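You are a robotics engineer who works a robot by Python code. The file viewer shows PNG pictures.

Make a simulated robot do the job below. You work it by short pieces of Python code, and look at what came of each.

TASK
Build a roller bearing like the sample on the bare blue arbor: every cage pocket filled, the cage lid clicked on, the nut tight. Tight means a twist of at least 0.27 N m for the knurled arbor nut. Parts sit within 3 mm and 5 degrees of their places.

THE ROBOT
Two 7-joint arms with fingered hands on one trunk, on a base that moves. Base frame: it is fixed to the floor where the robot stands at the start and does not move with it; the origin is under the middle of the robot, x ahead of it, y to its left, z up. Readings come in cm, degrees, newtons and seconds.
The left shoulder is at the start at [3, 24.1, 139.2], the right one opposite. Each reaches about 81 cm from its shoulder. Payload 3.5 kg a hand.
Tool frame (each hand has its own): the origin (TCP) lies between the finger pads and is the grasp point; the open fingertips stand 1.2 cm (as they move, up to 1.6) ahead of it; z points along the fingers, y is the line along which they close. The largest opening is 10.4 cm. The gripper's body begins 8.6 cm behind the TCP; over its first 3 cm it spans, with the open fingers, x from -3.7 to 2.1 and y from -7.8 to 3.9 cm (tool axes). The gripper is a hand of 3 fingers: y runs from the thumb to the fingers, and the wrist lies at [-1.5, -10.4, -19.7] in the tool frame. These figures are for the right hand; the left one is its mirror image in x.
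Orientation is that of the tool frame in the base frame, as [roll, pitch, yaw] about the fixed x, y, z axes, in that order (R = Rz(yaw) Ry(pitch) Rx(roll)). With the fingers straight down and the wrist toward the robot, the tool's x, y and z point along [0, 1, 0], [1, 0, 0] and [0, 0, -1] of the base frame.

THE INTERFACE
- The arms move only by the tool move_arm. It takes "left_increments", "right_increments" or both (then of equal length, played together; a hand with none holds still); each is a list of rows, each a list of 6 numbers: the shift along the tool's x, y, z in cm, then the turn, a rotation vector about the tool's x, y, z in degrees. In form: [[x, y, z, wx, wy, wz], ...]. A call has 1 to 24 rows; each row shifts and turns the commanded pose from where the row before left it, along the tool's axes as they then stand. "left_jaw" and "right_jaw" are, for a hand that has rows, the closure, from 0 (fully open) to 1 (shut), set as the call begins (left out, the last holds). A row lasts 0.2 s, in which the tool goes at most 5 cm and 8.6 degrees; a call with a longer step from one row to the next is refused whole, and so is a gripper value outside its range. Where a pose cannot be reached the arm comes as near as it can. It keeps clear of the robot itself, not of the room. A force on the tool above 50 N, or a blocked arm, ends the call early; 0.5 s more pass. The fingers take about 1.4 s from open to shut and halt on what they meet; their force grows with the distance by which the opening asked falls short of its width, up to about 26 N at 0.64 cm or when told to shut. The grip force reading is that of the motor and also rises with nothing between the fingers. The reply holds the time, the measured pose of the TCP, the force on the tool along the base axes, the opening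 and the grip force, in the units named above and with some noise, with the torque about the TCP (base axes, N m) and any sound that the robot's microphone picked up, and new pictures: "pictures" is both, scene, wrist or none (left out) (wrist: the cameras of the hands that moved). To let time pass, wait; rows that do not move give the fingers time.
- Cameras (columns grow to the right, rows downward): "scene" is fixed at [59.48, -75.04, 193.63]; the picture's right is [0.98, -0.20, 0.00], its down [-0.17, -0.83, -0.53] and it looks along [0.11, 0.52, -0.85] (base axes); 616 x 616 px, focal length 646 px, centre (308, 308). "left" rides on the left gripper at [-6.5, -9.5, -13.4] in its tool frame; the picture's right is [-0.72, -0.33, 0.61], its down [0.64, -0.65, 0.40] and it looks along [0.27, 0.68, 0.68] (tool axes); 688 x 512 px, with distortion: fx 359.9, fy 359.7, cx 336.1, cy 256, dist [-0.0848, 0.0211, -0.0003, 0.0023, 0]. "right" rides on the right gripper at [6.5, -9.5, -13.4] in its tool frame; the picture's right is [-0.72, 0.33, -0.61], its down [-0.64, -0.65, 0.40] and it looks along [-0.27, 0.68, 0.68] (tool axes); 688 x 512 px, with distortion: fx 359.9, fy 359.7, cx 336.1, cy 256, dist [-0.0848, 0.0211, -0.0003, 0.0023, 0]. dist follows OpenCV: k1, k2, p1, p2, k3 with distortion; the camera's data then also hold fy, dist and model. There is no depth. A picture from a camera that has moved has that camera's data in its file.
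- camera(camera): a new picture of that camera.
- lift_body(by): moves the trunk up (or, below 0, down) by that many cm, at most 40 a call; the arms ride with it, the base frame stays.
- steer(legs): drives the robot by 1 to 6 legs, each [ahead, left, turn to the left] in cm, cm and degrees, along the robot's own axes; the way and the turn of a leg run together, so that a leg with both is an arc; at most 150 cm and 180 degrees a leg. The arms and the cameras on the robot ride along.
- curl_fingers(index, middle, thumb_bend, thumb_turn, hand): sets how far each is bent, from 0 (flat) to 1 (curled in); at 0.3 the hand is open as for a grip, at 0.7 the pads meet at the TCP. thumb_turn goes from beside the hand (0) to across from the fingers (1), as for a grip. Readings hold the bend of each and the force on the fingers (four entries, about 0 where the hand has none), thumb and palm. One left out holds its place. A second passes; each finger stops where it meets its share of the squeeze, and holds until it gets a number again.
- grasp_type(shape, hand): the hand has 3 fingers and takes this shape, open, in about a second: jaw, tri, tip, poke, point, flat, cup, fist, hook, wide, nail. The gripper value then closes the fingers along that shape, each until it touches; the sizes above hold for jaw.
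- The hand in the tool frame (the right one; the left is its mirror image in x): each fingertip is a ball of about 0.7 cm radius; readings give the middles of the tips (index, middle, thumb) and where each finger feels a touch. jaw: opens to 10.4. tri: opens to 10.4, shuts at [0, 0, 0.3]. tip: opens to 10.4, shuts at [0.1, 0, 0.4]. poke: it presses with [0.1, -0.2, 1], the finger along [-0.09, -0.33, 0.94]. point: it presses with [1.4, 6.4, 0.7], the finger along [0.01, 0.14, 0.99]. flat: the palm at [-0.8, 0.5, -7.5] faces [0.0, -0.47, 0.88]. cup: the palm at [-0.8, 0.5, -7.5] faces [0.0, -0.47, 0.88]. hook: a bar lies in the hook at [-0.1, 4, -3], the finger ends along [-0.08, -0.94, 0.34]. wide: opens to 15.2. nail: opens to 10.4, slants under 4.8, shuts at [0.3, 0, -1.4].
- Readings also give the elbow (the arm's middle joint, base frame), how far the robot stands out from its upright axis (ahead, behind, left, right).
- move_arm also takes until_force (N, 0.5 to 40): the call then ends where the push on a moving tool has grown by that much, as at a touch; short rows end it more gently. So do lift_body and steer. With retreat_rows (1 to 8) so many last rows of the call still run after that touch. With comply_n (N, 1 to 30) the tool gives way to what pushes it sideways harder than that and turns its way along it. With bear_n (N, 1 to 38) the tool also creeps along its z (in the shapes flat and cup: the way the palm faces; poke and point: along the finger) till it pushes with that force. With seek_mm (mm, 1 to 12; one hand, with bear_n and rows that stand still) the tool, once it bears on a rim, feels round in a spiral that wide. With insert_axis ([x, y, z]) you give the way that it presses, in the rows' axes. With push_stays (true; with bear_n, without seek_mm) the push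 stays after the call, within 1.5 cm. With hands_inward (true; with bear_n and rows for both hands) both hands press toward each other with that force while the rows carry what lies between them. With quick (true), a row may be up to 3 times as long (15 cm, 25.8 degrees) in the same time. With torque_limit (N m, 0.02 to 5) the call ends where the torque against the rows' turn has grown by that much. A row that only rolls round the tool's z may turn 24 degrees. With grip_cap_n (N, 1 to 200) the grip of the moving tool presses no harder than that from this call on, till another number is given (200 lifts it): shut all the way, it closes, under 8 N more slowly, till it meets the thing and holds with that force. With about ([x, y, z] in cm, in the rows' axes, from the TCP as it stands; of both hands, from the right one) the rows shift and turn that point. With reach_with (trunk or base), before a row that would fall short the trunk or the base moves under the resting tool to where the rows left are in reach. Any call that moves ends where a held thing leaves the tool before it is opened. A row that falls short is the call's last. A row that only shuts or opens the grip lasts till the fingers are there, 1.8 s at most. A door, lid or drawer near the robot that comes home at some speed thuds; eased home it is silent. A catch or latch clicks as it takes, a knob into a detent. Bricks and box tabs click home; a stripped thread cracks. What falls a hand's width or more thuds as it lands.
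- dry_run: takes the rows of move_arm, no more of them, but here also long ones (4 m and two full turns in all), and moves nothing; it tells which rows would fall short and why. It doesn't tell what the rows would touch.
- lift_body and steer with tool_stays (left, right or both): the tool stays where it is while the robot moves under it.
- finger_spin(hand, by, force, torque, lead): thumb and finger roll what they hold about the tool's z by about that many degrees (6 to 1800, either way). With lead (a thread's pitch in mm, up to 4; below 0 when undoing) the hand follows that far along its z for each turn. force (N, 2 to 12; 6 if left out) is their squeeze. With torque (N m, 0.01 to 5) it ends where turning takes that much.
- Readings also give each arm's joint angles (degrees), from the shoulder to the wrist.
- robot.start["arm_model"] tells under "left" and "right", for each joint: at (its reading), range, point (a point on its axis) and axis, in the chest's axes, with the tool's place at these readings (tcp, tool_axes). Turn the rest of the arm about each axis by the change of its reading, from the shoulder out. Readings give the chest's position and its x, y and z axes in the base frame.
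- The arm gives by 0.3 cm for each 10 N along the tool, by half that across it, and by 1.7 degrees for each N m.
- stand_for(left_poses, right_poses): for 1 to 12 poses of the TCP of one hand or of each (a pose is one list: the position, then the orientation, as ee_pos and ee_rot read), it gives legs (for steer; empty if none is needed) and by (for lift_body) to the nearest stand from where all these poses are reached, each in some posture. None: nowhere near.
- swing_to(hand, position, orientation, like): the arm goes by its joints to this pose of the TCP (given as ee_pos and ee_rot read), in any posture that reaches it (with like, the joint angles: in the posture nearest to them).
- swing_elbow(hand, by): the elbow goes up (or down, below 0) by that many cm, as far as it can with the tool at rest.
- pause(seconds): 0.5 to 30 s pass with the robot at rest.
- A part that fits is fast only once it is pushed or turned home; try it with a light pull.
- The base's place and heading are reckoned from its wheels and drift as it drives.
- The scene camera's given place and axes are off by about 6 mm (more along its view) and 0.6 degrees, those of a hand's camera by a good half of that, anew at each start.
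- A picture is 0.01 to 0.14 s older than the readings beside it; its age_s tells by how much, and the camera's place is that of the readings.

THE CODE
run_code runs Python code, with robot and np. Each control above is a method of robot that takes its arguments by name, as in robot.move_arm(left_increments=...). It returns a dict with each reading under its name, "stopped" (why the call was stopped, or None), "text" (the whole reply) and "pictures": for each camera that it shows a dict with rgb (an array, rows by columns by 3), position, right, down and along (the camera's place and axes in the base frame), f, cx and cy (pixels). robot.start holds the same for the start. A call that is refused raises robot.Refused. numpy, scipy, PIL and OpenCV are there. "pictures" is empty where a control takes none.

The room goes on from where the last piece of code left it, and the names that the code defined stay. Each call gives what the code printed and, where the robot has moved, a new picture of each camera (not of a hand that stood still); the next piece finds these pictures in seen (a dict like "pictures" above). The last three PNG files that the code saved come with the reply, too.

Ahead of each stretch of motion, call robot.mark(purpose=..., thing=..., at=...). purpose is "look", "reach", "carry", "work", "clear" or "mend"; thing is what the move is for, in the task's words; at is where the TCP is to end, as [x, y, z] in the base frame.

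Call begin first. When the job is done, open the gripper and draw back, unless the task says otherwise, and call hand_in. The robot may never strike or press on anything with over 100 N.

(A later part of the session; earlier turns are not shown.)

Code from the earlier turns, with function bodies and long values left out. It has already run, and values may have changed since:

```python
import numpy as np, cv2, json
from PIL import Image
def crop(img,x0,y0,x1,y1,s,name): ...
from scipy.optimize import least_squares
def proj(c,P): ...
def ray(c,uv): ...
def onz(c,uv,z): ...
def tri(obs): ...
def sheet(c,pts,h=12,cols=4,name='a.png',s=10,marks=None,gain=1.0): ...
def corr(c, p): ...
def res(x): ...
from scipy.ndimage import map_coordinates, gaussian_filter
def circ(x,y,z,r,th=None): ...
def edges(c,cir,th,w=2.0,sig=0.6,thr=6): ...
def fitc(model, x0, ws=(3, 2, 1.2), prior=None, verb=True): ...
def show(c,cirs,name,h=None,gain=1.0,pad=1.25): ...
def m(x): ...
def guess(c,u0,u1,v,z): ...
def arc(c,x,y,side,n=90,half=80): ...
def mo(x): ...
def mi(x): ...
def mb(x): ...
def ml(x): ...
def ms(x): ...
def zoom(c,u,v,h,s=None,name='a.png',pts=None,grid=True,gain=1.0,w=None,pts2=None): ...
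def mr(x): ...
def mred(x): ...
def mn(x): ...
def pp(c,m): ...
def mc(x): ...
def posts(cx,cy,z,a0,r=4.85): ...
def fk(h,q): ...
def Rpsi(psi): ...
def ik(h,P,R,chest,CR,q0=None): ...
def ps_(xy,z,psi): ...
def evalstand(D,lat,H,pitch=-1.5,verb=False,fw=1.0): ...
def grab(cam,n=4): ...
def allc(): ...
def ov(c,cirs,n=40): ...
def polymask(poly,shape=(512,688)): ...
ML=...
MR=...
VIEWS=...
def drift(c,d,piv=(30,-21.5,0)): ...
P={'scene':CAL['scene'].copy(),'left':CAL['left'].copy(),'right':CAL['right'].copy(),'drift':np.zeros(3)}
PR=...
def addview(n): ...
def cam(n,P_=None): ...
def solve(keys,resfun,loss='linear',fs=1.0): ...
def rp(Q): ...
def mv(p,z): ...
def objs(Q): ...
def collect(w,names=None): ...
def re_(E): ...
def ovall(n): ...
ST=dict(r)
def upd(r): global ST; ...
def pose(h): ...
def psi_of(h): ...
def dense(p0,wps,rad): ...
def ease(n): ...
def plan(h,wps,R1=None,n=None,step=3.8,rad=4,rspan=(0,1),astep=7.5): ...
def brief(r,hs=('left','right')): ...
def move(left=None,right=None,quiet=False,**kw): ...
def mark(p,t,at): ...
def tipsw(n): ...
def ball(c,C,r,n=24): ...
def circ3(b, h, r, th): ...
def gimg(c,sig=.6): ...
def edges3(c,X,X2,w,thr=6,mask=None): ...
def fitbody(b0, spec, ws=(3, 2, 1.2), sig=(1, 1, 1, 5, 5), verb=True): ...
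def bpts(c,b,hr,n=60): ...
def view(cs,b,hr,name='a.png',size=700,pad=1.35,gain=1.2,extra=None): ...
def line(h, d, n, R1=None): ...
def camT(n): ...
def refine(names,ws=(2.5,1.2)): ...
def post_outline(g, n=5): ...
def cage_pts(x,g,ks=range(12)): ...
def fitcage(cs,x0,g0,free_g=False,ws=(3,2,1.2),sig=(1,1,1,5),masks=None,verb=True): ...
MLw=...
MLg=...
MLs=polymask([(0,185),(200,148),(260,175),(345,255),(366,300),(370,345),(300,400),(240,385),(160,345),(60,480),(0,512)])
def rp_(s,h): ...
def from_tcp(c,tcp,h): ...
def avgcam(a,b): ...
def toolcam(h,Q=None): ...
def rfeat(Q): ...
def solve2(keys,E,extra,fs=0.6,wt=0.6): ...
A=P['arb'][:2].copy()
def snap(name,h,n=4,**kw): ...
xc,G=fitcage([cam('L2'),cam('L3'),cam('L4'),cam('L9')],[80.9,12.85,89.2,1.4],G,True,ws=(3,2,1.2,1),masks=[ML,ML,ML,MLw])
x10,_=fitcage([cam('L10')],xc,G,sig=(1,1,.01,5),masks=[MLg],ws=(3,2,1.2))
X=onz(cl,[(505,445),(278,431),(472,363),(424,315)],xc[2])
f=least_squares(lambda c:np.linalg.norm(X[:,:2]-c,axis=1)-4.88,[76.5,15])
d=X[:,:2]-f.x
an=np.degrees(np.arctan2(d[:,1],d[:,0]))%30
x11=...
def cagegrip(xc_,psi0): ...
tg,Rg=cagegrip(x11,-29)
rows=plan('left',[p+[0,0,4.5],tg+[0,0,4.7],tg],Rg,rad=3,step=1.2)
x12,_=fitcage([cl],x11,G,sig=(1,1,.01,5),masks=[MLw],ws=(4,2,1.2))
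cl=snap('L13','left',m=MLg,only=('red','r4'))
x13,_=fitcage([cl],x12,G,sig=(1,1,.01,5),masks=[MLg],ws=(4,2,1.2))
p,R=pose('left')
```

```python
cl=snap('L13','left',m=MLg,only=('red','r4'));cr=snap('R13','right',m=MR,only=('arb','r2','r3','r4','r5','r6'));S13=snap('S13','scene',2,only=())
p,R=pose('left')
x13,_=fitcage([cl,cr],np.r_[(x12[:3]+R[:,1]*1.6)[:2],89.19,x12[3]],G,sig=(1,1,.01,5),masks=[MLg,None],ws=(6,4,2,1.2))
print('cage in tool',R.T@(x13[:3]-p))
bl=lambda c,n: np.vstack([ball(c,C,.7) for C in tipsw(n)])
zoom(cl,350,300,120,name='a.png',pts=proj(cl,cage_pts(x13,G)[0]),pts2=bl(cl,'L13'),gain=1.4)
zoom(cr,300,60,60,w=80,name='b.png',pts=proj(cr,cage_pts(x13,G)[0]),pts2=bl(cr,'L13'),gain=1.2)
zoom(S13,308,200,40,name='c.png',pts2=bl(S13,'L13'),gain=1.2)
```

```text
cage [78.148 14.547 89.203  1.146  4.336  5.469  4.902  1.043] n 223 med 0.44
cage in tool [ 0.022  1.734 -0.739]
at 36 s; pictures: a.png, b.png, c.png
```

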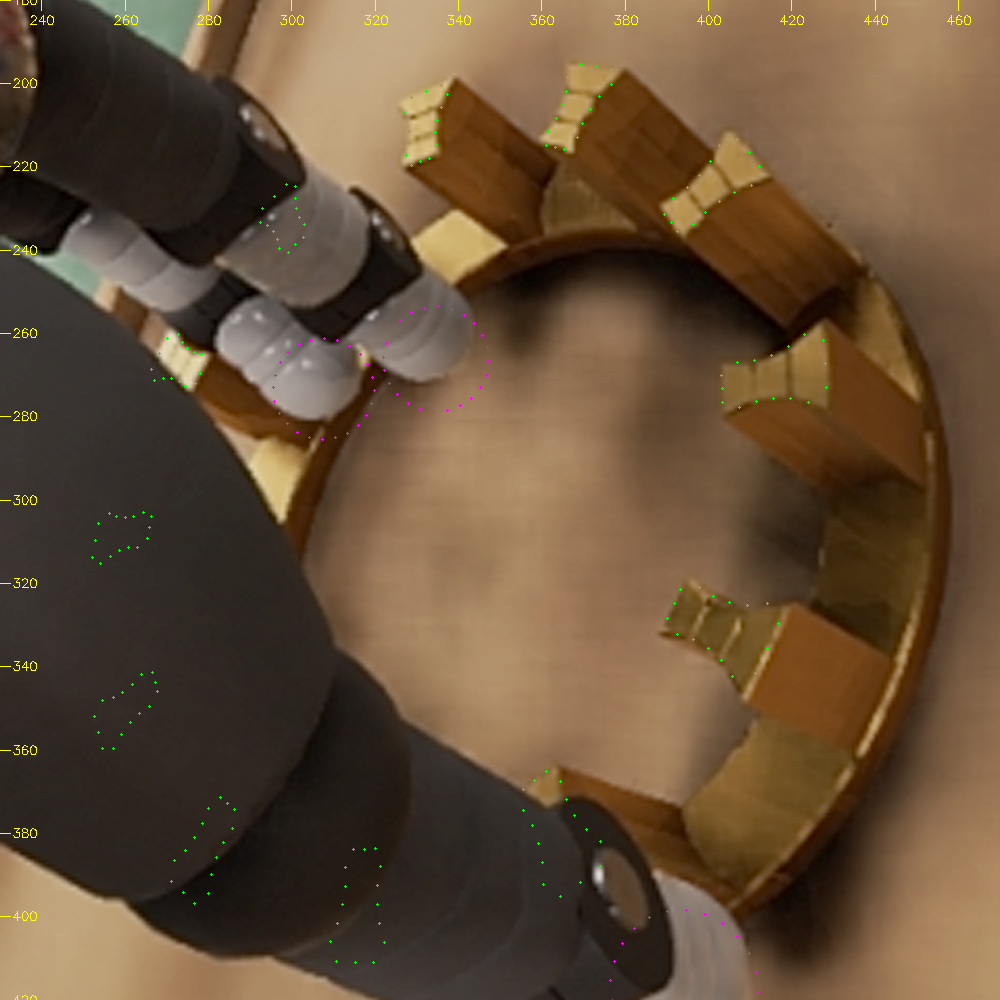

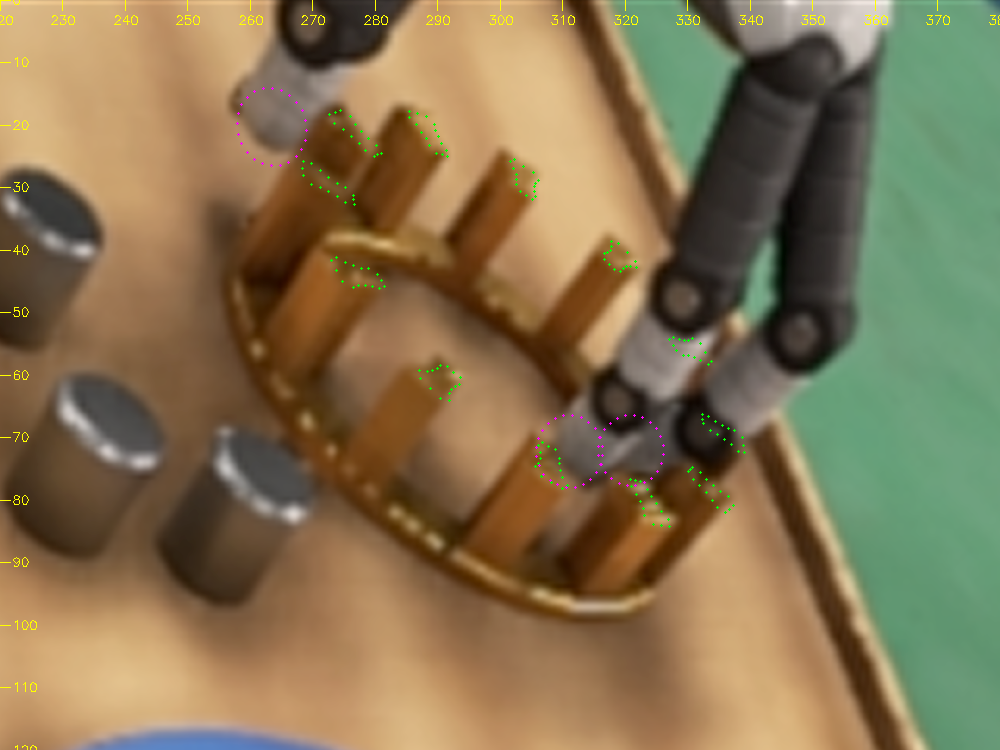

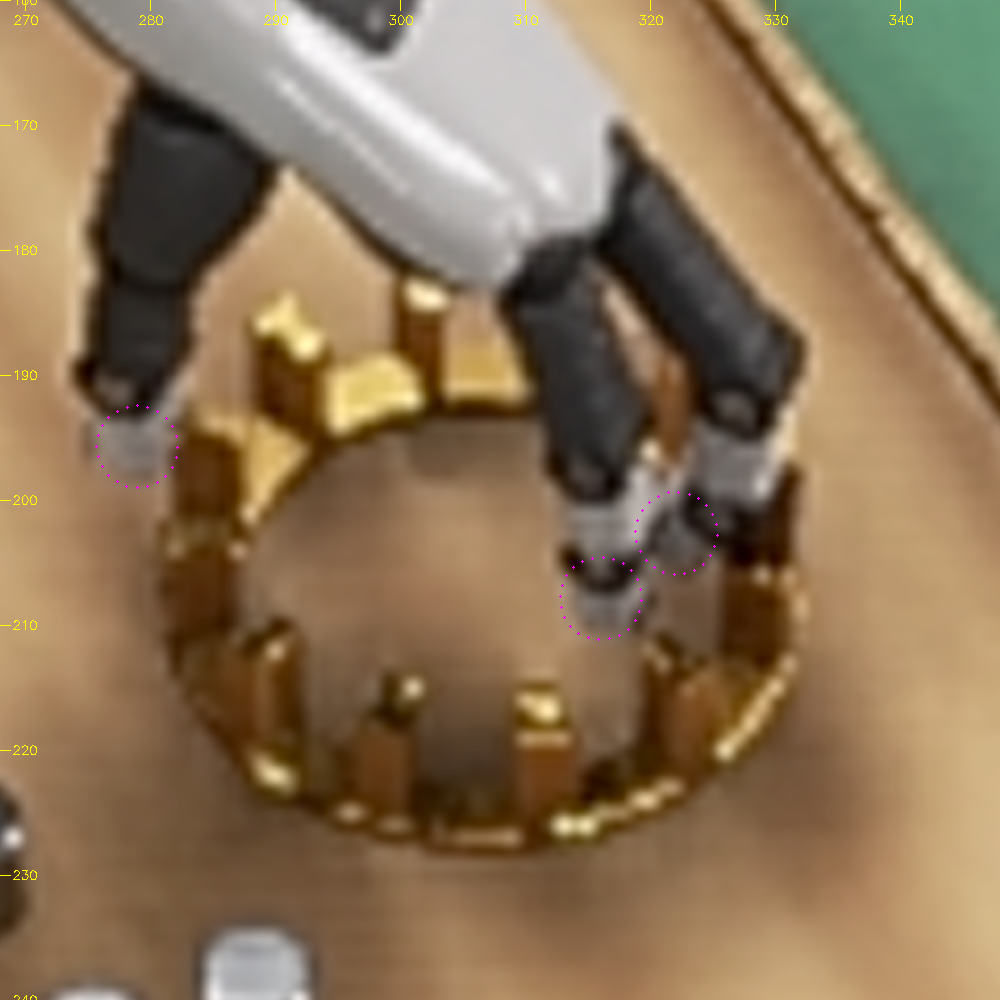

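```python
e2=lambda a: np.array([np.cos(np.radians(a)),np.sin(np.radians(a))])
th=x13[3]-30;psi=th+4.6;Rg=Rpsi(psi)
tg=np.r_[x13[:2]-5.47*e2(th)+5.5*e2(psi),88.35]
mark('mend','cage',tg)
p,R=pose('left')
r=move(left=plan('left',[p+[0,0,3.0]],step=1.4),quiet=True)
p,R=pose('left')
rows=plan('left',[np.r_[tg[:2],91.7],tg],Rg,rad=0.8,n=9,rspan=(0,.45))
r=move(left=rows,left_jaw=0.17)
cl=snap('L14','left',m=MLw,only=('red','r4'))
x14,_=fitcage([cl],x13,G,sig=(1,1,.01,5),masks=[MLw],ws=(4,2,1.2))
p,R=pose('left');print('cage in tool',R.T@(x14[:3]-p),'posts',[(R.T@(x14[:3]+5.47*np.r_[e2(x14[3]+s),0]-p)) for s in(-30,0,150)])
```

```text
t 39.0 stopped: None
  left [78.39 14.87 88.31] rot [179.9, 0.1, 65.8] F [0.3, -0.5, 0.0] T [0.03, -0.05, 0.02] w 12.69 gf 0.0 ff [0.0, 0.1, 0.1, 0.0, 0.0, 0.0]
     tips [[-0.69, 6.97, -0.41], [1.12, 7.12, -0.34], [-0.14, -7.11, -0.44]] q [40.3, 24.8, -32.3, 69.4, 53.5, -59.2, -27.7] el [41.8, 19.27, 108.98]
  > left joints allow a turn about the tool's z of: [40.0, -130.0]
cage [78.142 14.615 89.203  1.661  4.336  5.469  4.902  1.043] n 40 med 0.45
cage in tool [-0.336 -0.12  -0.893] posts [array([-0.73 ,  5.336, -0.883]), array([ 2.05 ,  4.802, -0.888]), array([ 0.059, -5.576, -0.903])]
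at 39 s; pictures: scene, left
```

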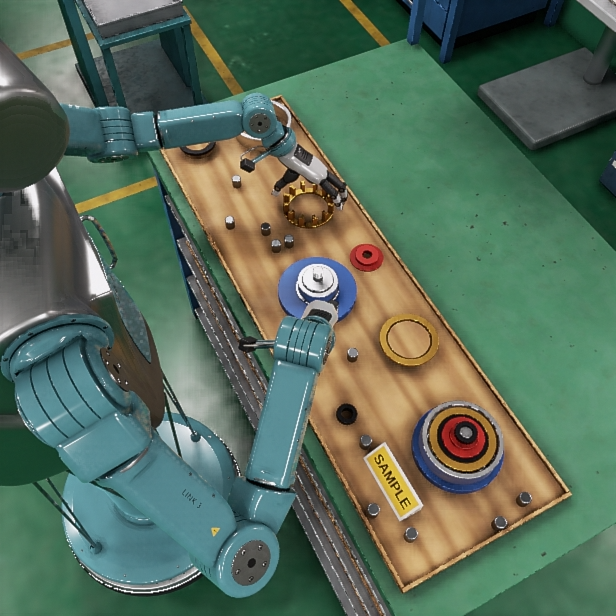

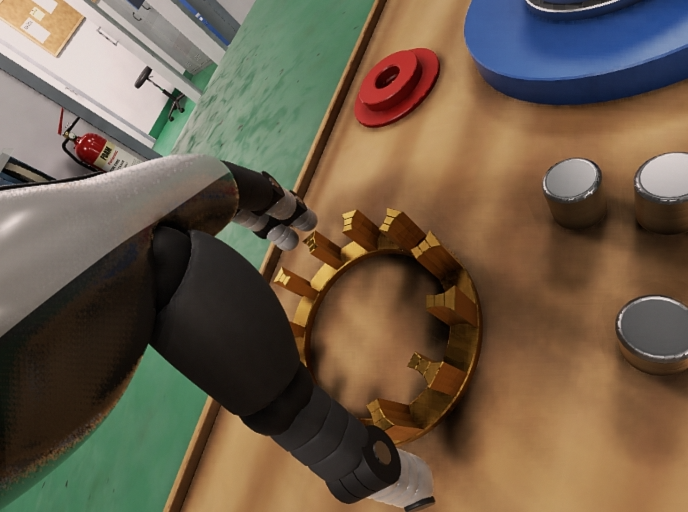

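```python
def score(cs,x,masks):
    X,X2=cage_pts(x,G);s=0
    for c,m in zip(cs,masks):
        g=gimg(c);p=proj(c,X);t=proj(c,X2)-p;t/=np.linalg.norm(t,axis=1,keepdims=True);n=np.stack([t[:,1],-t[:,0]],1)
        H,W=c['rgb'].shape[:2];ok=(p[:,0]>2)&(p[:,0]<W-3)&(p[:,1]>2)&(p[:,1]<H-3)
        if m is not None: ok&=~m[np.clip(p[:,1].astype(int),0,H-1),np.clip(p[:,0].astype(int),0,W-1)]
        a,b_=p[ok]+n[ok],p[ok]-n[ok]
        d=np.stack([map_coordinates(gg,[a[:,1],a[:,0]],order=1)-map_coordinates(gg,[b_[:,1],b_[:,0]],order=1) for gg in g],1)
        s+=np.sqrt(np.linalg.norm(d,axis=1)).sum()
    return s
def searchcage(cs,x0,masks,d=0.6,da=4,st=0.1,sa=1.0):
    best=max(((score(cs,x0+[a,b_,0,c_],masks),a,b_,c_) for a in np.arange(-d,d+.01,st) for b_ in np.arange(-d,d+.01,st) for c_ in np.arange(-da,da+.01,sa)))
    return x0+[best[1],best[2],0,best[3]]
cr=snap('R14','right',m=MR,only=('arb','r2','r3','r4','r5','r6'))
xs_=searchcage([cl,cr],x13,[MLw,None]);print(xs_)
x14,_=fitcage([cl],xs_,G,sig=(1,1,.01,5),masks=[MLw],ws=(2,1.2))
p,R=pose('left');print('cage in tool',R.T@(x14[:3]-p),'posts',[(R.T@(x14[:3]+5.47*np.r_[e2(x14[3]+s),0]-p)) for s in(-30,0,150)])
zoom(cl,360,330,150,name='a.png',pts=proj(cl,cage_pts(x14,G)[0]),pts2=bl(cl,'L14'),gain=1.3)
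```

```text
[78.448 14.547 89.203  3.146]
cage [78.489 14.567 89.209  3.373  4.336  5.469  4.902  1.043] n 121 med 0.33
cage in tool [-0.237  0.216 -0.899] posts [array([-0.469,  5.681, -0.889]), array([ 2.294,  5.065, -0.895]), array([-0.006, -5.249, -0.909])]
at 39 s; pictures: a.png
```

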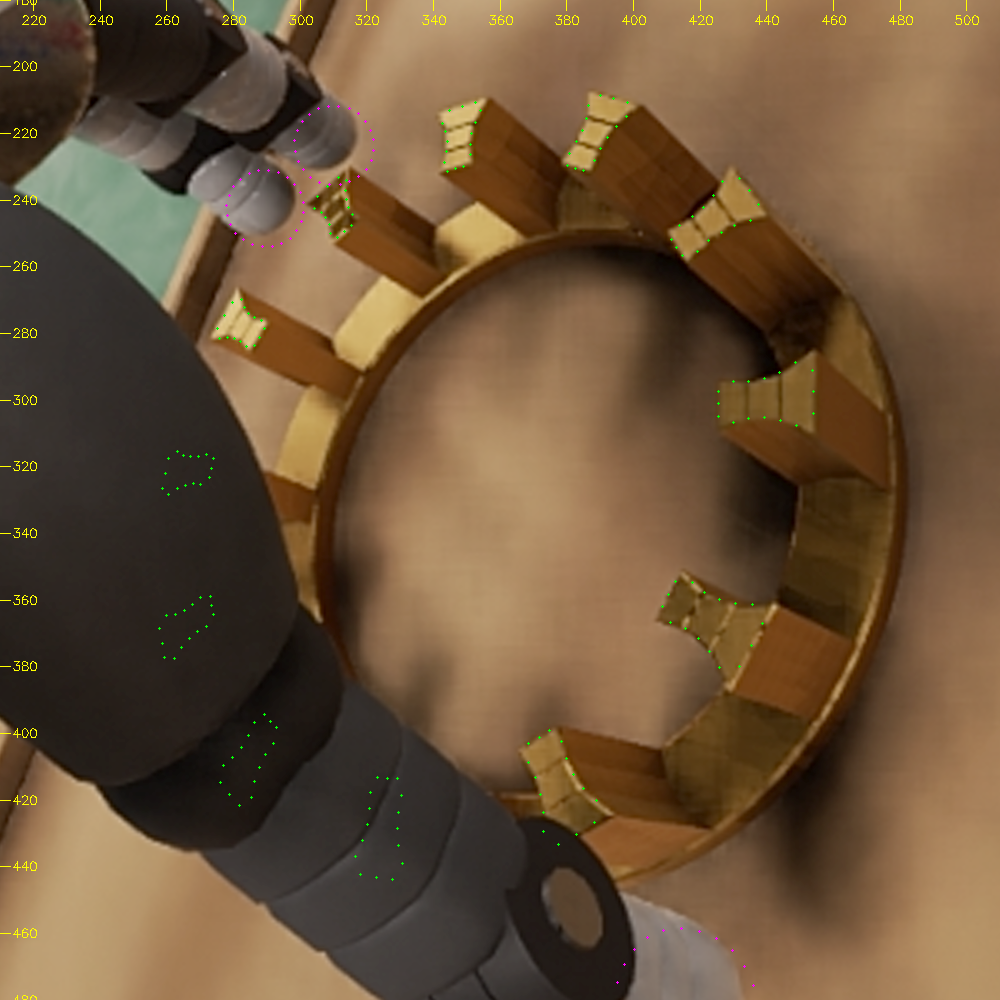

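```python
th=x14[3]-30;psi=th+4.2;Rg=Rpsi(psi)
tg=np.r_[x14[:2]-5.47*e2(th)+5.5*e2(psi),88.35];print(tg,psi)
r=move(left=plan('left',[tg],Rg,n=2),quiet=True)
p,R=pose('left');print([(R.T@(x14[:3]+5.47*np.r_[e2(x14[3]+s),0]-p)) for s in(-30,0,150)])
r=move(left=np.zeros((1,6)),left_jaw=0.36,grip_cap_n=16)
```

```text
[78.683 14.92  88.35 ] -22.426713619243884
[array([-0.718,  5.28 , -0.858]), array([ 2.064,  4.751, -0.863]), array([ 0.088, -5.63 , -0.86 ])]
t 41.1 stopped: None
  left [78.62 14.89 88.4 ] rot [-179.9, 0.1, 67.6] F [-1.1, 0.1, 4.6] T [0.04, 0.13, 0.0] w 9.66 gf 8.4 ff [13.1, 0.6, 0.0, 0.0, 16.1, 0.0]
     tips [[-0.59, 6.22, 0.22], [1.15, 5.23, 0.56], [0.03, -6.16, 0.13]] q [40.4, 24.5, -32.3, 69.6, 51.9, -59.1, -25.3] el [41.47, 18.92, 109.09]
  > left_mean force: [-0.64, 0.36, 1.59]
  > left_touch: [[-0.61, 5.48, -0.33], [1.58, 5.23, 0.31], [-0.01, -5.36, -0.31]]
  > right_mean force: [-0.02, 0.21, 0.12]
  > left joints allow a turn about the tool's z of: [40.0, -130.0]
at 41 s; pictures: scene, left
```

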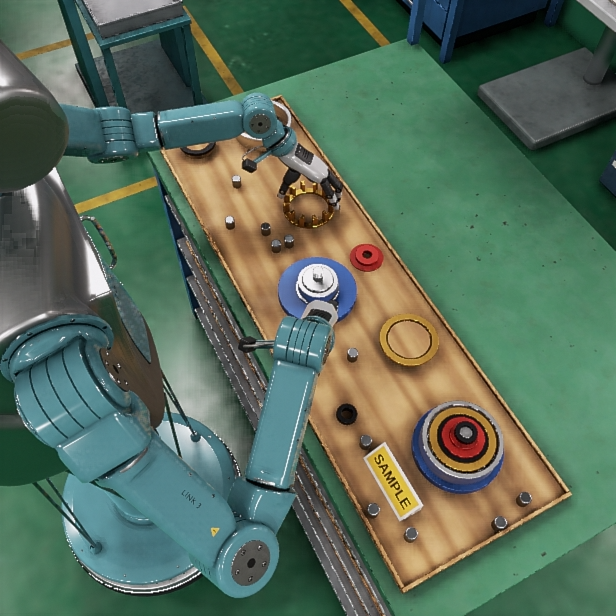

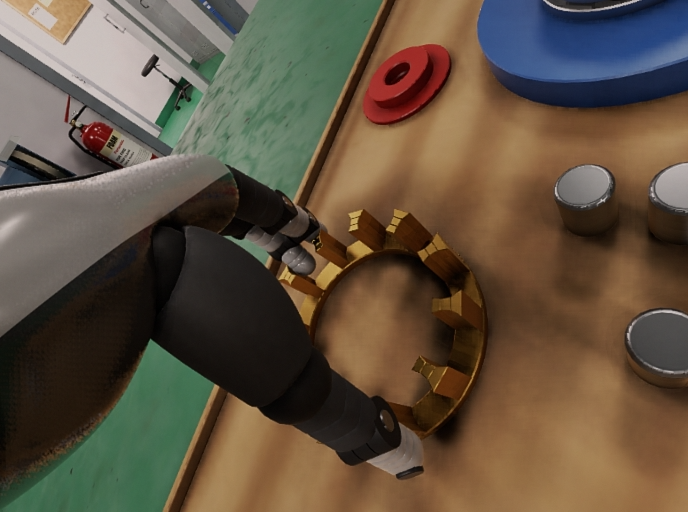

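```python
p,R=pose('left');Rg=Rpsi(-28.0)
off=np.array([-0.32,0.05,0]);tg=np.r_[A,94.2]-Rg@off
mark('carry','cage',tg-[0,0,4])
rows=plan('left',[p+[0,0,10.3],tg+[0,0,4.6],tg],Rg,rad=4.5,rspan=(.2,.8),step=3.2)
r=move(left=rows)
MLg2=polymask([(0,185),(200,148),(260,165),(325,220),(318,275),(255,250),(300,330),(330,360),(395,395),(425,440),(425,480),(340,470),(260,415),(160,345),(60,480),(0,512)])
cl=snap('L15','left',m=MLg2,only=('lid','r5','r6'));cr=snap('R15','right',m=MR,only=('r2','r3','r4','r5','r6'))
p,R=pose('left');x0=np.r_[(p+R@[-0.32,0.05,-0.82]),x14[3]-5.6]
zoom(cl,380,330,170,name='a.png',pts=proj(cl,cage_pts(x0,G)[0]),gain=1.3)
zoom(cr,300,160,100,name='b.png',pts=proj(cr,cage_pts(x0,G)[0]))
```

```text
t 42.3 stopped: stopped in row 4 (left hand): the held thing left the tool; the commanded pose is now the measured one
  left [78.78 15.05 92.22] rot [-180.0, 0.1, 67.6] F [-0.5, 0.2, 0.6] T [0.02, 0.01, -0.01] w 9.56 gf 0.0 ff [0.0, 0.1, 0.0, 0.0, 0.0, 0.1]
     tips [[-0.62, 5.42, 0.36], [1.11, 5.53, 0.33], [0.03, -5.6, 0.29]] q [41.9, 26.3, -31.5, 74.9, 52.0, -64.0, -21.8] el [41.9, 19.78, 109.63]
  > left joints allow a turn about the tool's z of: [50.0, -140.0]
  > stopped in row 4 (left hand): the held thing left the tool; the commanded pose is now the measured one
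at 42 s; pictures: scene, left, a.png, b.png
```

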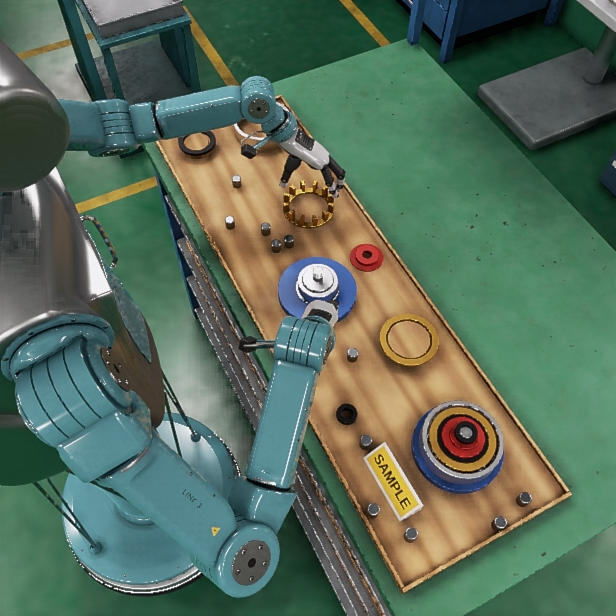

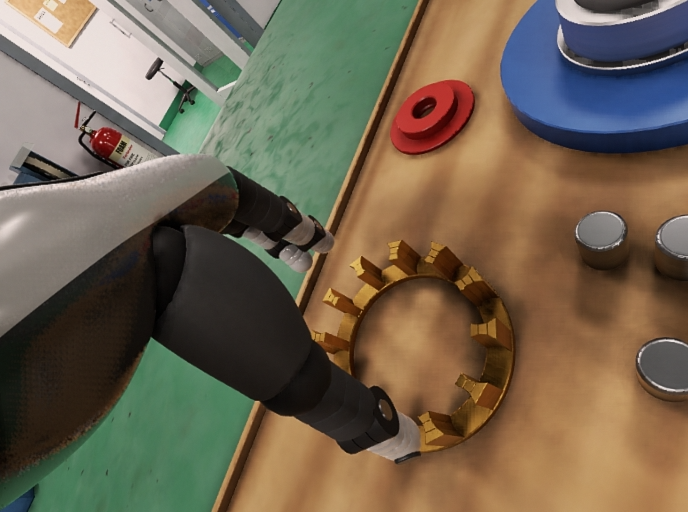

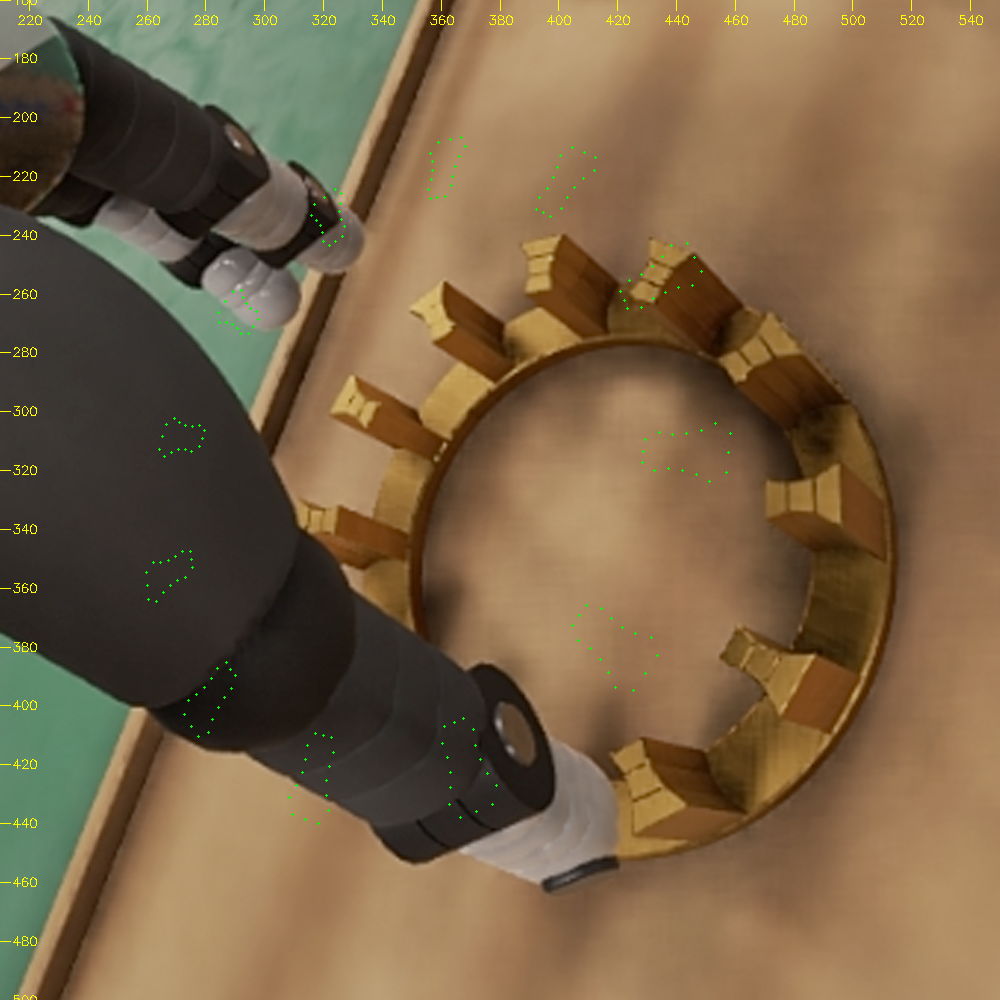

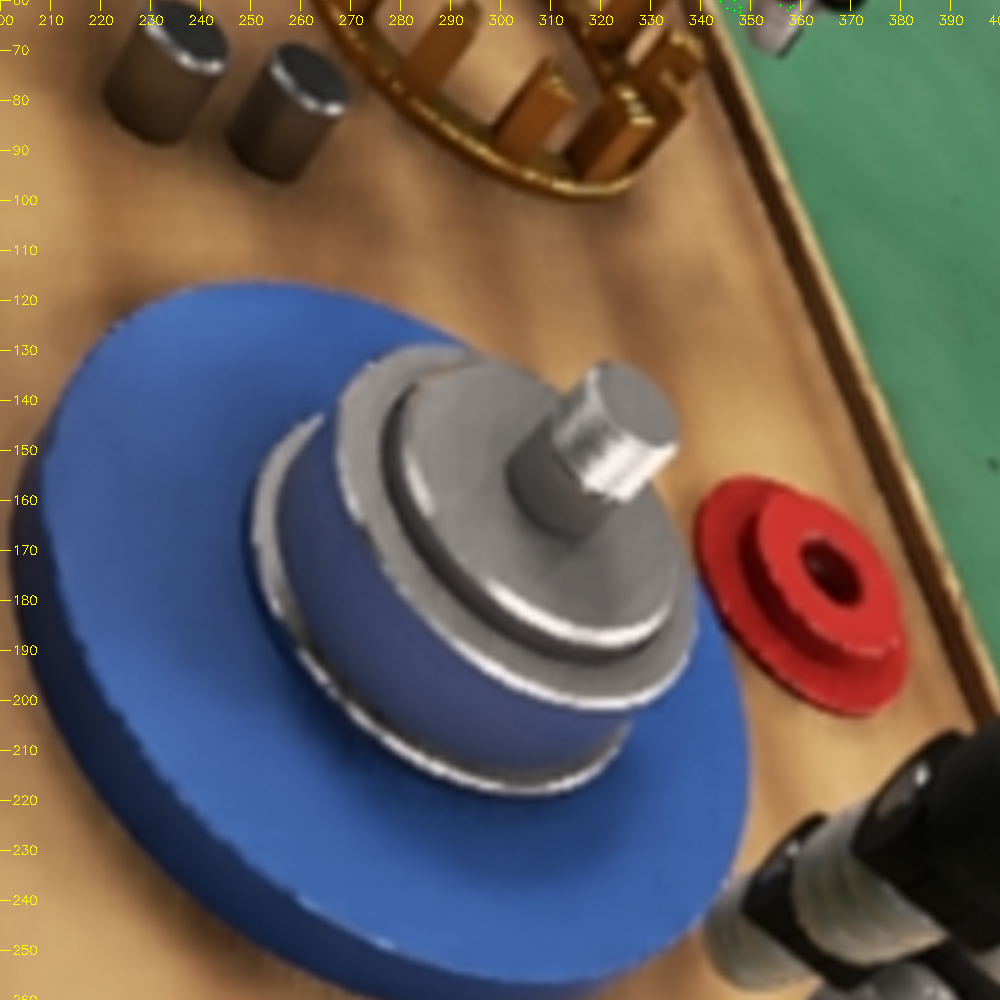

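```python
def sideview(n,tcp,name=None,yr=(-10,10),zr=(-9,3.5),s=45,x=0.0,tips=None):
    c=cam(n);p,R=tcp
    yy,zz=np.meshgrid(np.arange(yr[0],yr[1],1/s),np.arange(zr[0],zr[1],1/s))
    X=p+np.stack([np.full(yy.size,x),yy.ravel(),zz.ravel()],1)@R.T
    uv=proj(c,X).astype(np.float32).reshape(yy.shape+(2,))
    im=np.ascontiguousarray(cv2.remap(c['rgb'],uv[...,0],uv[...,1],cv2.INTER_CUBIC));im=(255*(im/255.)**(1/1.4)).astype(np.uint8)
    for y in range(int(yr[0]),int(yr[1])+1): cv2.line(im,(int((y-yr[0])*s),0),(int((y-yr[0])*s),8),(255,255,0),1);cv2.putText(im,str(y),(int((y-yr[0])*s)-5,20),0,.4,(255,255,0),1)
    for z in range(int(zr[0]),int(zr[1])+1): cv2.line(im,(0,int((z-zr[0])*s)),(8,int((z-zr[0])*s)),(255,255,0),1);cv2.putText(im,str(z),(10,int((z-zr[0])*s)+4),0,.4,(255,255,0),1)
    if tips is not None:
        for t in tips: cv2.circle(im,(int((t[1]-yr[0])*s),int((t[2]-zr[0])*s)),int(.7*s),(255,0,255),1)
    if name: Image.fromarray(im).save(name)
    return im
a=sideview('R14',VIEWS['L14']['tcp'],tips=VIEWS['L14']['tips'],x=-0.3);b=sideview('R13',VIEWS['L13']['tcp'],tips=VIEWS['L13']['tips'],x=-.3)
c_=sideview('R6',VIEWS['L6']['tcp'],tips=VIEWS['L6']['tips'],x=-.3);d=sideview('R15',VIEWS['L15']['tcp'],tips=VIEWS['L15']['tips'],x=-.3)
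Image.fromarray(np.vstack([np.hstack([a,b]),np.hstack([c_,d])])).save('a.png')
cl=cam('L15');xs_=searchcage([cl],x14,[ML],d=0.8,da=5);x15,_=fitcage([cl],xs_,G,sig=(1,1,.01,5),masks=[ML],ws=(2,1.2));print(x14)
```

```text
cage [78.5   14.68  89.218  3.745  4.336  5.469  4.902  1.043] n 132 med 0.48
[78.489 14.567 89.209  3.373]
at 42 s; pictures: a.png
```

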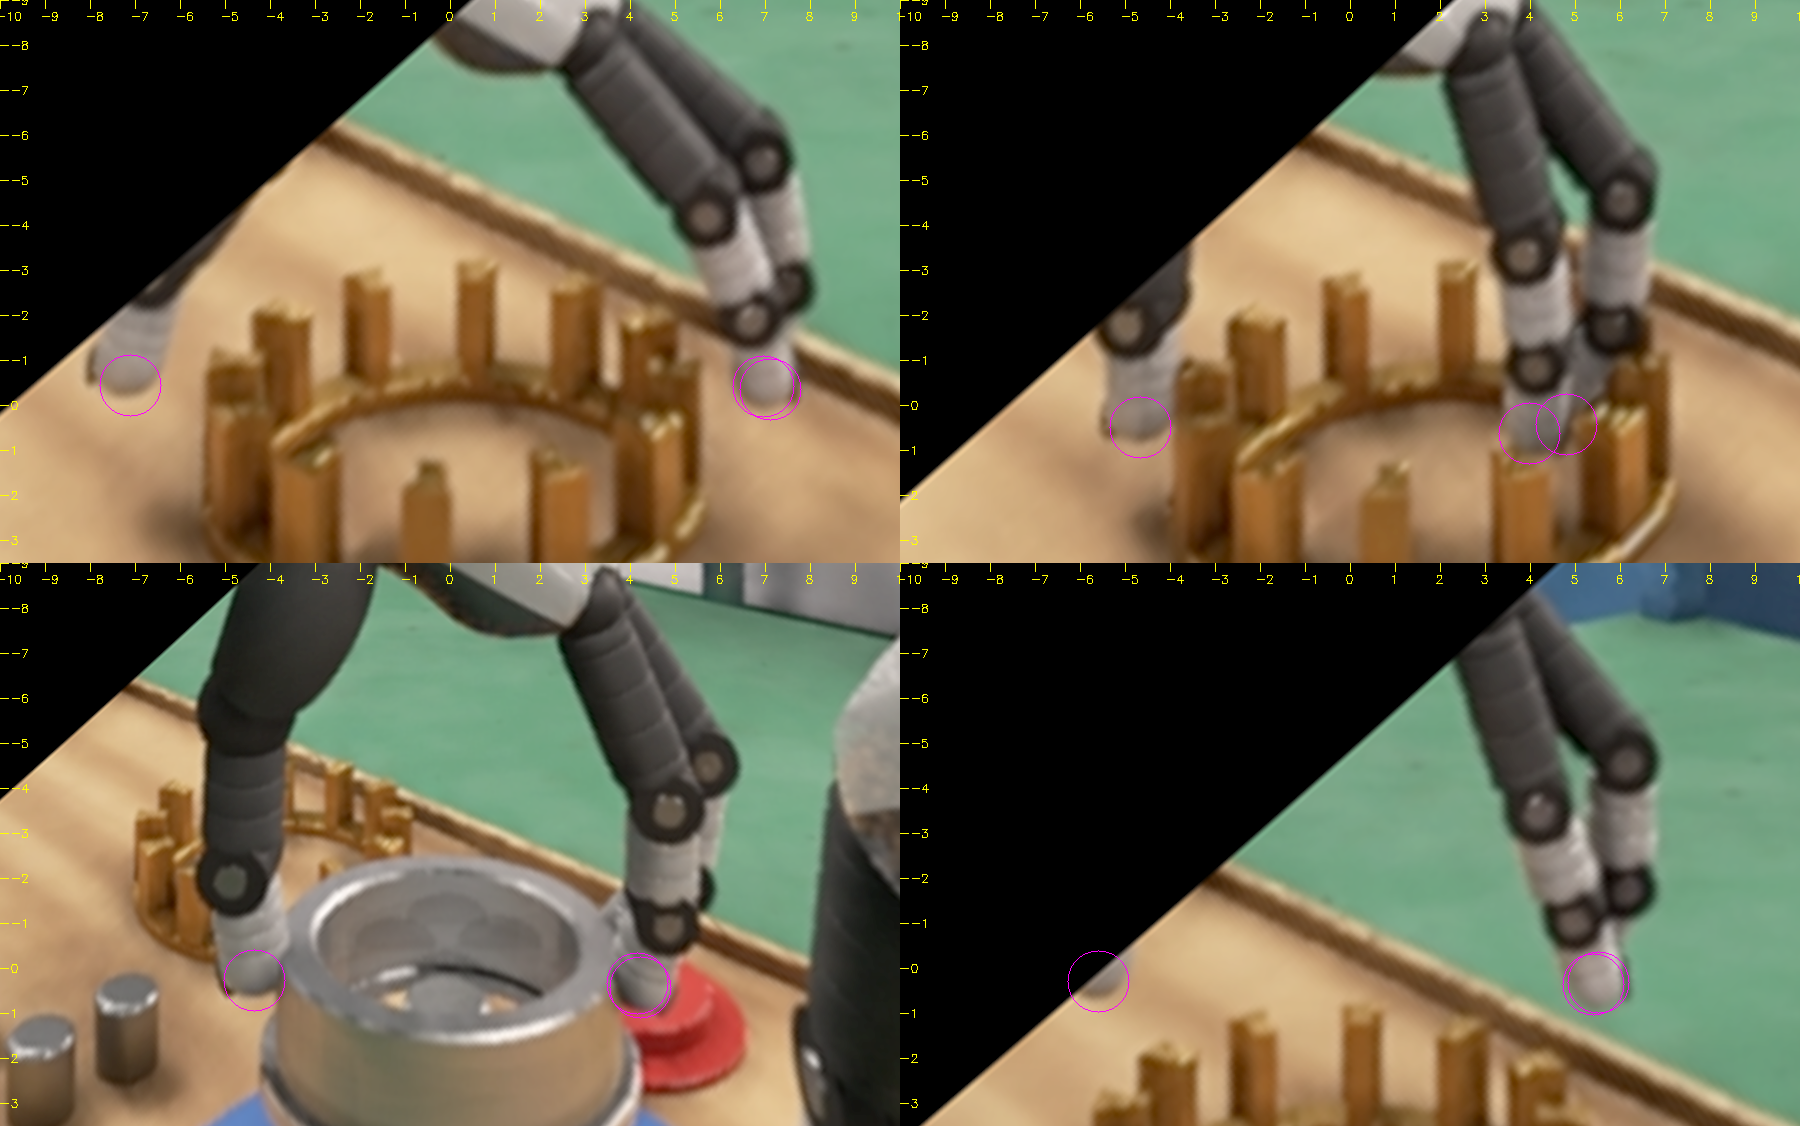

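```python
th=x15[3]-30;psi=th+6.2;Rg=Rpsi(psi)
tg=np.r_[x15[:2]-5.47*e2(th)+5.45*e2(psi),88.65]
mark('mend','cage',tg)
rows=plan('left',[np.r_[tg[:2],91.9],tg],Rg,rad=0.5,n=8,rspan=(0,.3))
rows=np.vstack([np.zeros((1,6)),rows])
r=move(left=rows,left_jaw=0.19)
cl=snap('L16','left',m=MLw,only=('red','r4'))
xs_=searchcage([cl],x15,[MLw],d=0.3,da=2);x16,_=fitcage([cl],xs_,G,sig=(1,1,.01,5),masks=[MLw],ws=(2,1.2))
p,R=pose('left');print('cage in tool',R.T@(x16[:3]-p),'posts',[(R.T@(x16[:3]+5.47*np.r_[e2(x16[3]+s),0]-p)) for s in(-30,0,150)])
```

```text
t 45.0 stopped: None
  left [78.38 15.33 88.56] rot [-179.8, 0.0, 70.1] F [0.1, -0.4, -0.3] T [-0.01, -0.01, 0.0] w 11.85 gf 0.0 ff [0.0, 0.0, 0.0, 0.0, 0.1, 0.0]
     tips [[-0.64, 6.69, -0.11], [1.11, 6.84, -0.07], [0.02, -6.86, -0.43]] q [39.5, 25.0, -31.8, 71.2, 50.0, -58.9, -22.0] el [41.03, 19.09, 108.86]
  > left joints allow a turn about the tool's z of: [40.0, -130.0]
cage [78.396 14.712 89.225  3.798  4.336  5.469  4.902  1.043] n 118 med 0.36
cage in tool [-0.575  0.223 -0.665] posts [array([-1.176,  5.66 , -0.684]), array([ 1.623,  5.232, -0.683]), array([ 0.025, -5.213, -0.647])]
at 45 s; pictures: scene, left
```

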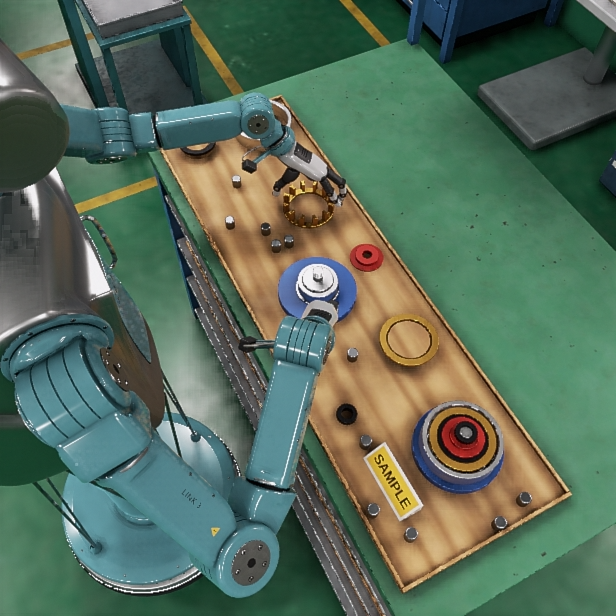

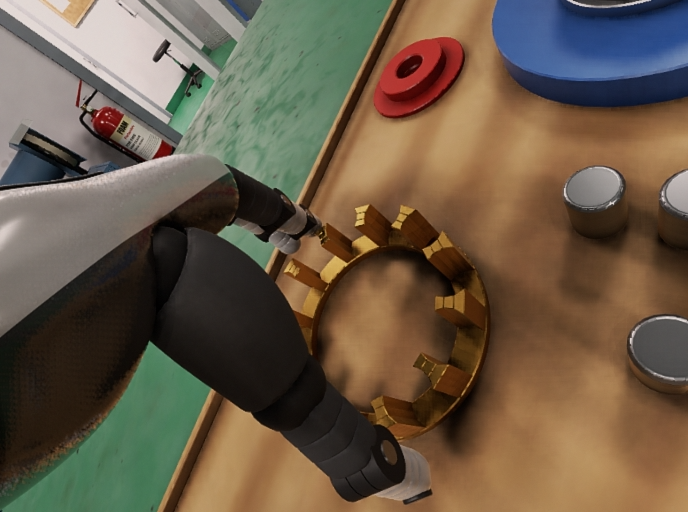

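```python
r=move(left=np.zeros((1,6)),left_jaw=0.5,grip_cap_n=18)
r=upd(robot.pause(seconds=0.6));brief(r,['left'])
```

```text
t 46.0 stopped: None
  left [78.54 15.19 88.74] rot [-179.9, 0.1, 70.1] F [-0.2, 0.7, 5.0] T [0.07, 0.17, 0.05] w 9.75 gf 12.7 ff [10.3, 0.9, 0.0, 0.0, 12.1, 0.0]
     tips [[-0.6, 5.59, 0.46], [1.15, 5.3, 0.4], [0.01, -6.55, -0.23]] q [39.7, 24.9, -31.8, 71.2, 49.9, -59.1, -21.8] el [41.48, 19.19, 108.94]
  > left_mean force: [0.75, -0.08, 2.25]
  > left_touch: [[-0.55, 4.87, 0.01], [1.11, 4.69, 0.45], [-0.05, -6.12, -0.04]]
  > right_mean force: [0.04, 0.15, -0.12]
  > left joints allow a turn about the tool's z of: [40.0, -130.0]
t 46.6 stopped: None
  left [78.5  15.23 88.75] rot [-179.4, -0.1, 70.2] F [-2.6, 1.2, 4.4] T [0.09, 0.22, 0.05] w 9.84 gf 15.1 ff [9.6, 1.5, 0.0, 0.0, 14.6, 0.1]
     tips [[-0.58, 5.69, 0.35], [1.16, 5.09, 0.38], [0.07, -6.42, 0.05]] q [39.9, 25.0, -31.9, 71.2, 49.7, -59.6, -21.6] el [41.48, 19.19, 108.94]
  > left_mean force: [-2.04, 1.24, 5.3]
  > left_touch: [[-0.72, 5.13, -0.05], [1.09, 4.9, 0.4], [0.02, -5.95, -0.01]]
  > right_mean force: [0.08, -0.3, -0.01]
at 47 s; pictures: scene, left
```

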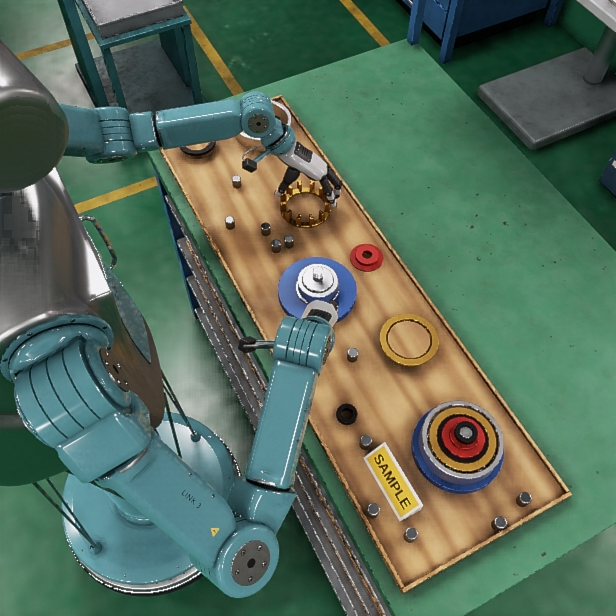

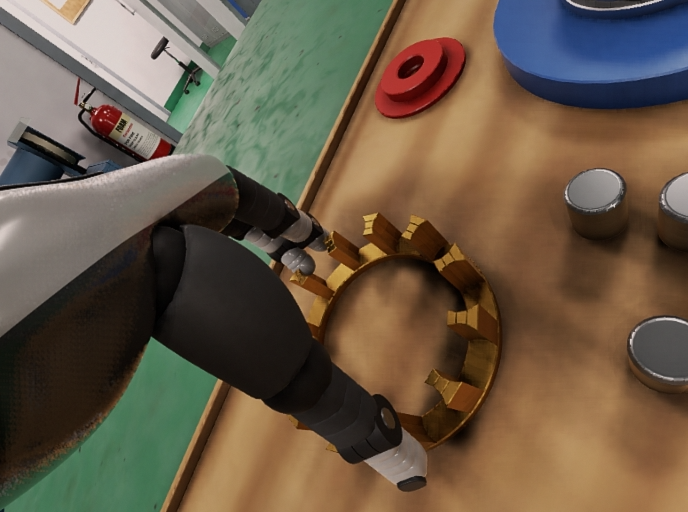

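```python
cl=snap('L17','left',m=MLg2,only=('red','r4'))
for n in ('L12','L13','L14','L15','L16','L17'): VIEWS[n]['only']=('red','r4','r3','r2')
VIEWS['L15']['m']=ML
for n in ('R13','R14','R15'): VIEWS[n]['only']=('r2','r3','r4','r5','r6')
names=[n for n in VIEWS if n not in('S11','S13','R7','R8','R9','L5','R13','R14','R15','L13','L17')]
refine(['L12','L14','L15','L16'],ws=(2.5,1.2))
E=collect(1.2,names)
hc=x16[2]-P['z0'][0];print('cage height',hc)
PR['z0']=(np.array([88.77-hc]),np.array([0.04]))
keys=[k for k in P if not(k[0]=='v' and k[1:] not in names) and k not in('cag','nut')]
for it in range(2):
    f,ix=solve2(keys,E,rfeat);E=collect(1.2,names)
pv=np.array([P['v'+n] for n in names if n!='S'])
print(f.cost,'view rms',np.sqrt((pv**2).mean(0)))
for k in P:
    if k[0]!='v': print(k,P[k])
z0=P['z0'][0];A=P['arb'][:2].copy()
a=sideview('R14',VIEWS['L14']['tcp'],tips=VIEWS['L14']['tips'],x=-0.3);c_=sideview('R6',VIEWS['L6']['tcp'],tips=VIEWS['L6']['tips'],x=-.3)
Image.fromarray(np.hstack([a,c_])).save('a.png')
cl=cam('L16');zoom(cl,350,360,150,name='b.png',pts2=bl(cl,'L16'),gain=1.4)
```

```text
L12 [-0.026 -0.08   0.085 -0.05  -0.    -0.035]
L14 [ 0.046 -0.012  0.02  -0.021  0.031  0.014]
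L15 [ 0.098 -0.038  0.06  -0.015  0.024 -0.001]
L16 [ 0.022 -0.093  0.026  0.033  0.019  0.027]
cage height 2.9948382193295515
175.4333689501528 view rms [0.038 0.028 0.027 0.011 0.018 0.011]
scene [ 0.288  0.314 -0.874 -0.528  0.232 -0.61 ]
left [ 0.14   0.43   0.637  0.066 -0.013  0.118]
right [-0.14  -0.219  0.244 -0.08   0.23   0.074]
drift [ 0.175 -0.202  0.118]
r0 [64.064 24.042]
r1 [61.098 12.732]
r2 [68.281  9.705]
r3 [69.701  4.887]
r4 [72.541  5.647]
r5 [ 79.557 -22.785]
r6 [ 71.978 -24.632]
r7 [ 77.925 -39.735]
r8 [ 76.364 -51.27 ]
r9 [ 81.358 -56.129]
r10 [ 95.957 -57.167]
r11 [101.305 -54.164]
z0 [85.797]
rolr [0.971 2.251]
arb [75.949 -7.38   1.699  7.792  5.296  2.969]
inn [78.151 27.663  2.888  3.883  3.013  4.2  ]
out [72.39  40.007  3.543  6.801  5.959]
blk [56.72  37.236  2.304  4.314  3.006]
lid [ 90.652 -21.848   2.111   5.544   4.267]
cag [80.853 12.591  5.394  4.388]
red [87.788 -0.64   3.523  1.155  2.352  1.02 ]
nut [ 76.019 -34.153   1.518   1.673]
sam [ 93.351 -43.45    5.309]
fd [11.611 18.516 20.007 13.288  7.711  9.017 11.713 21.472 10.185]
at 47 s; pictures: a.png, b.png
```

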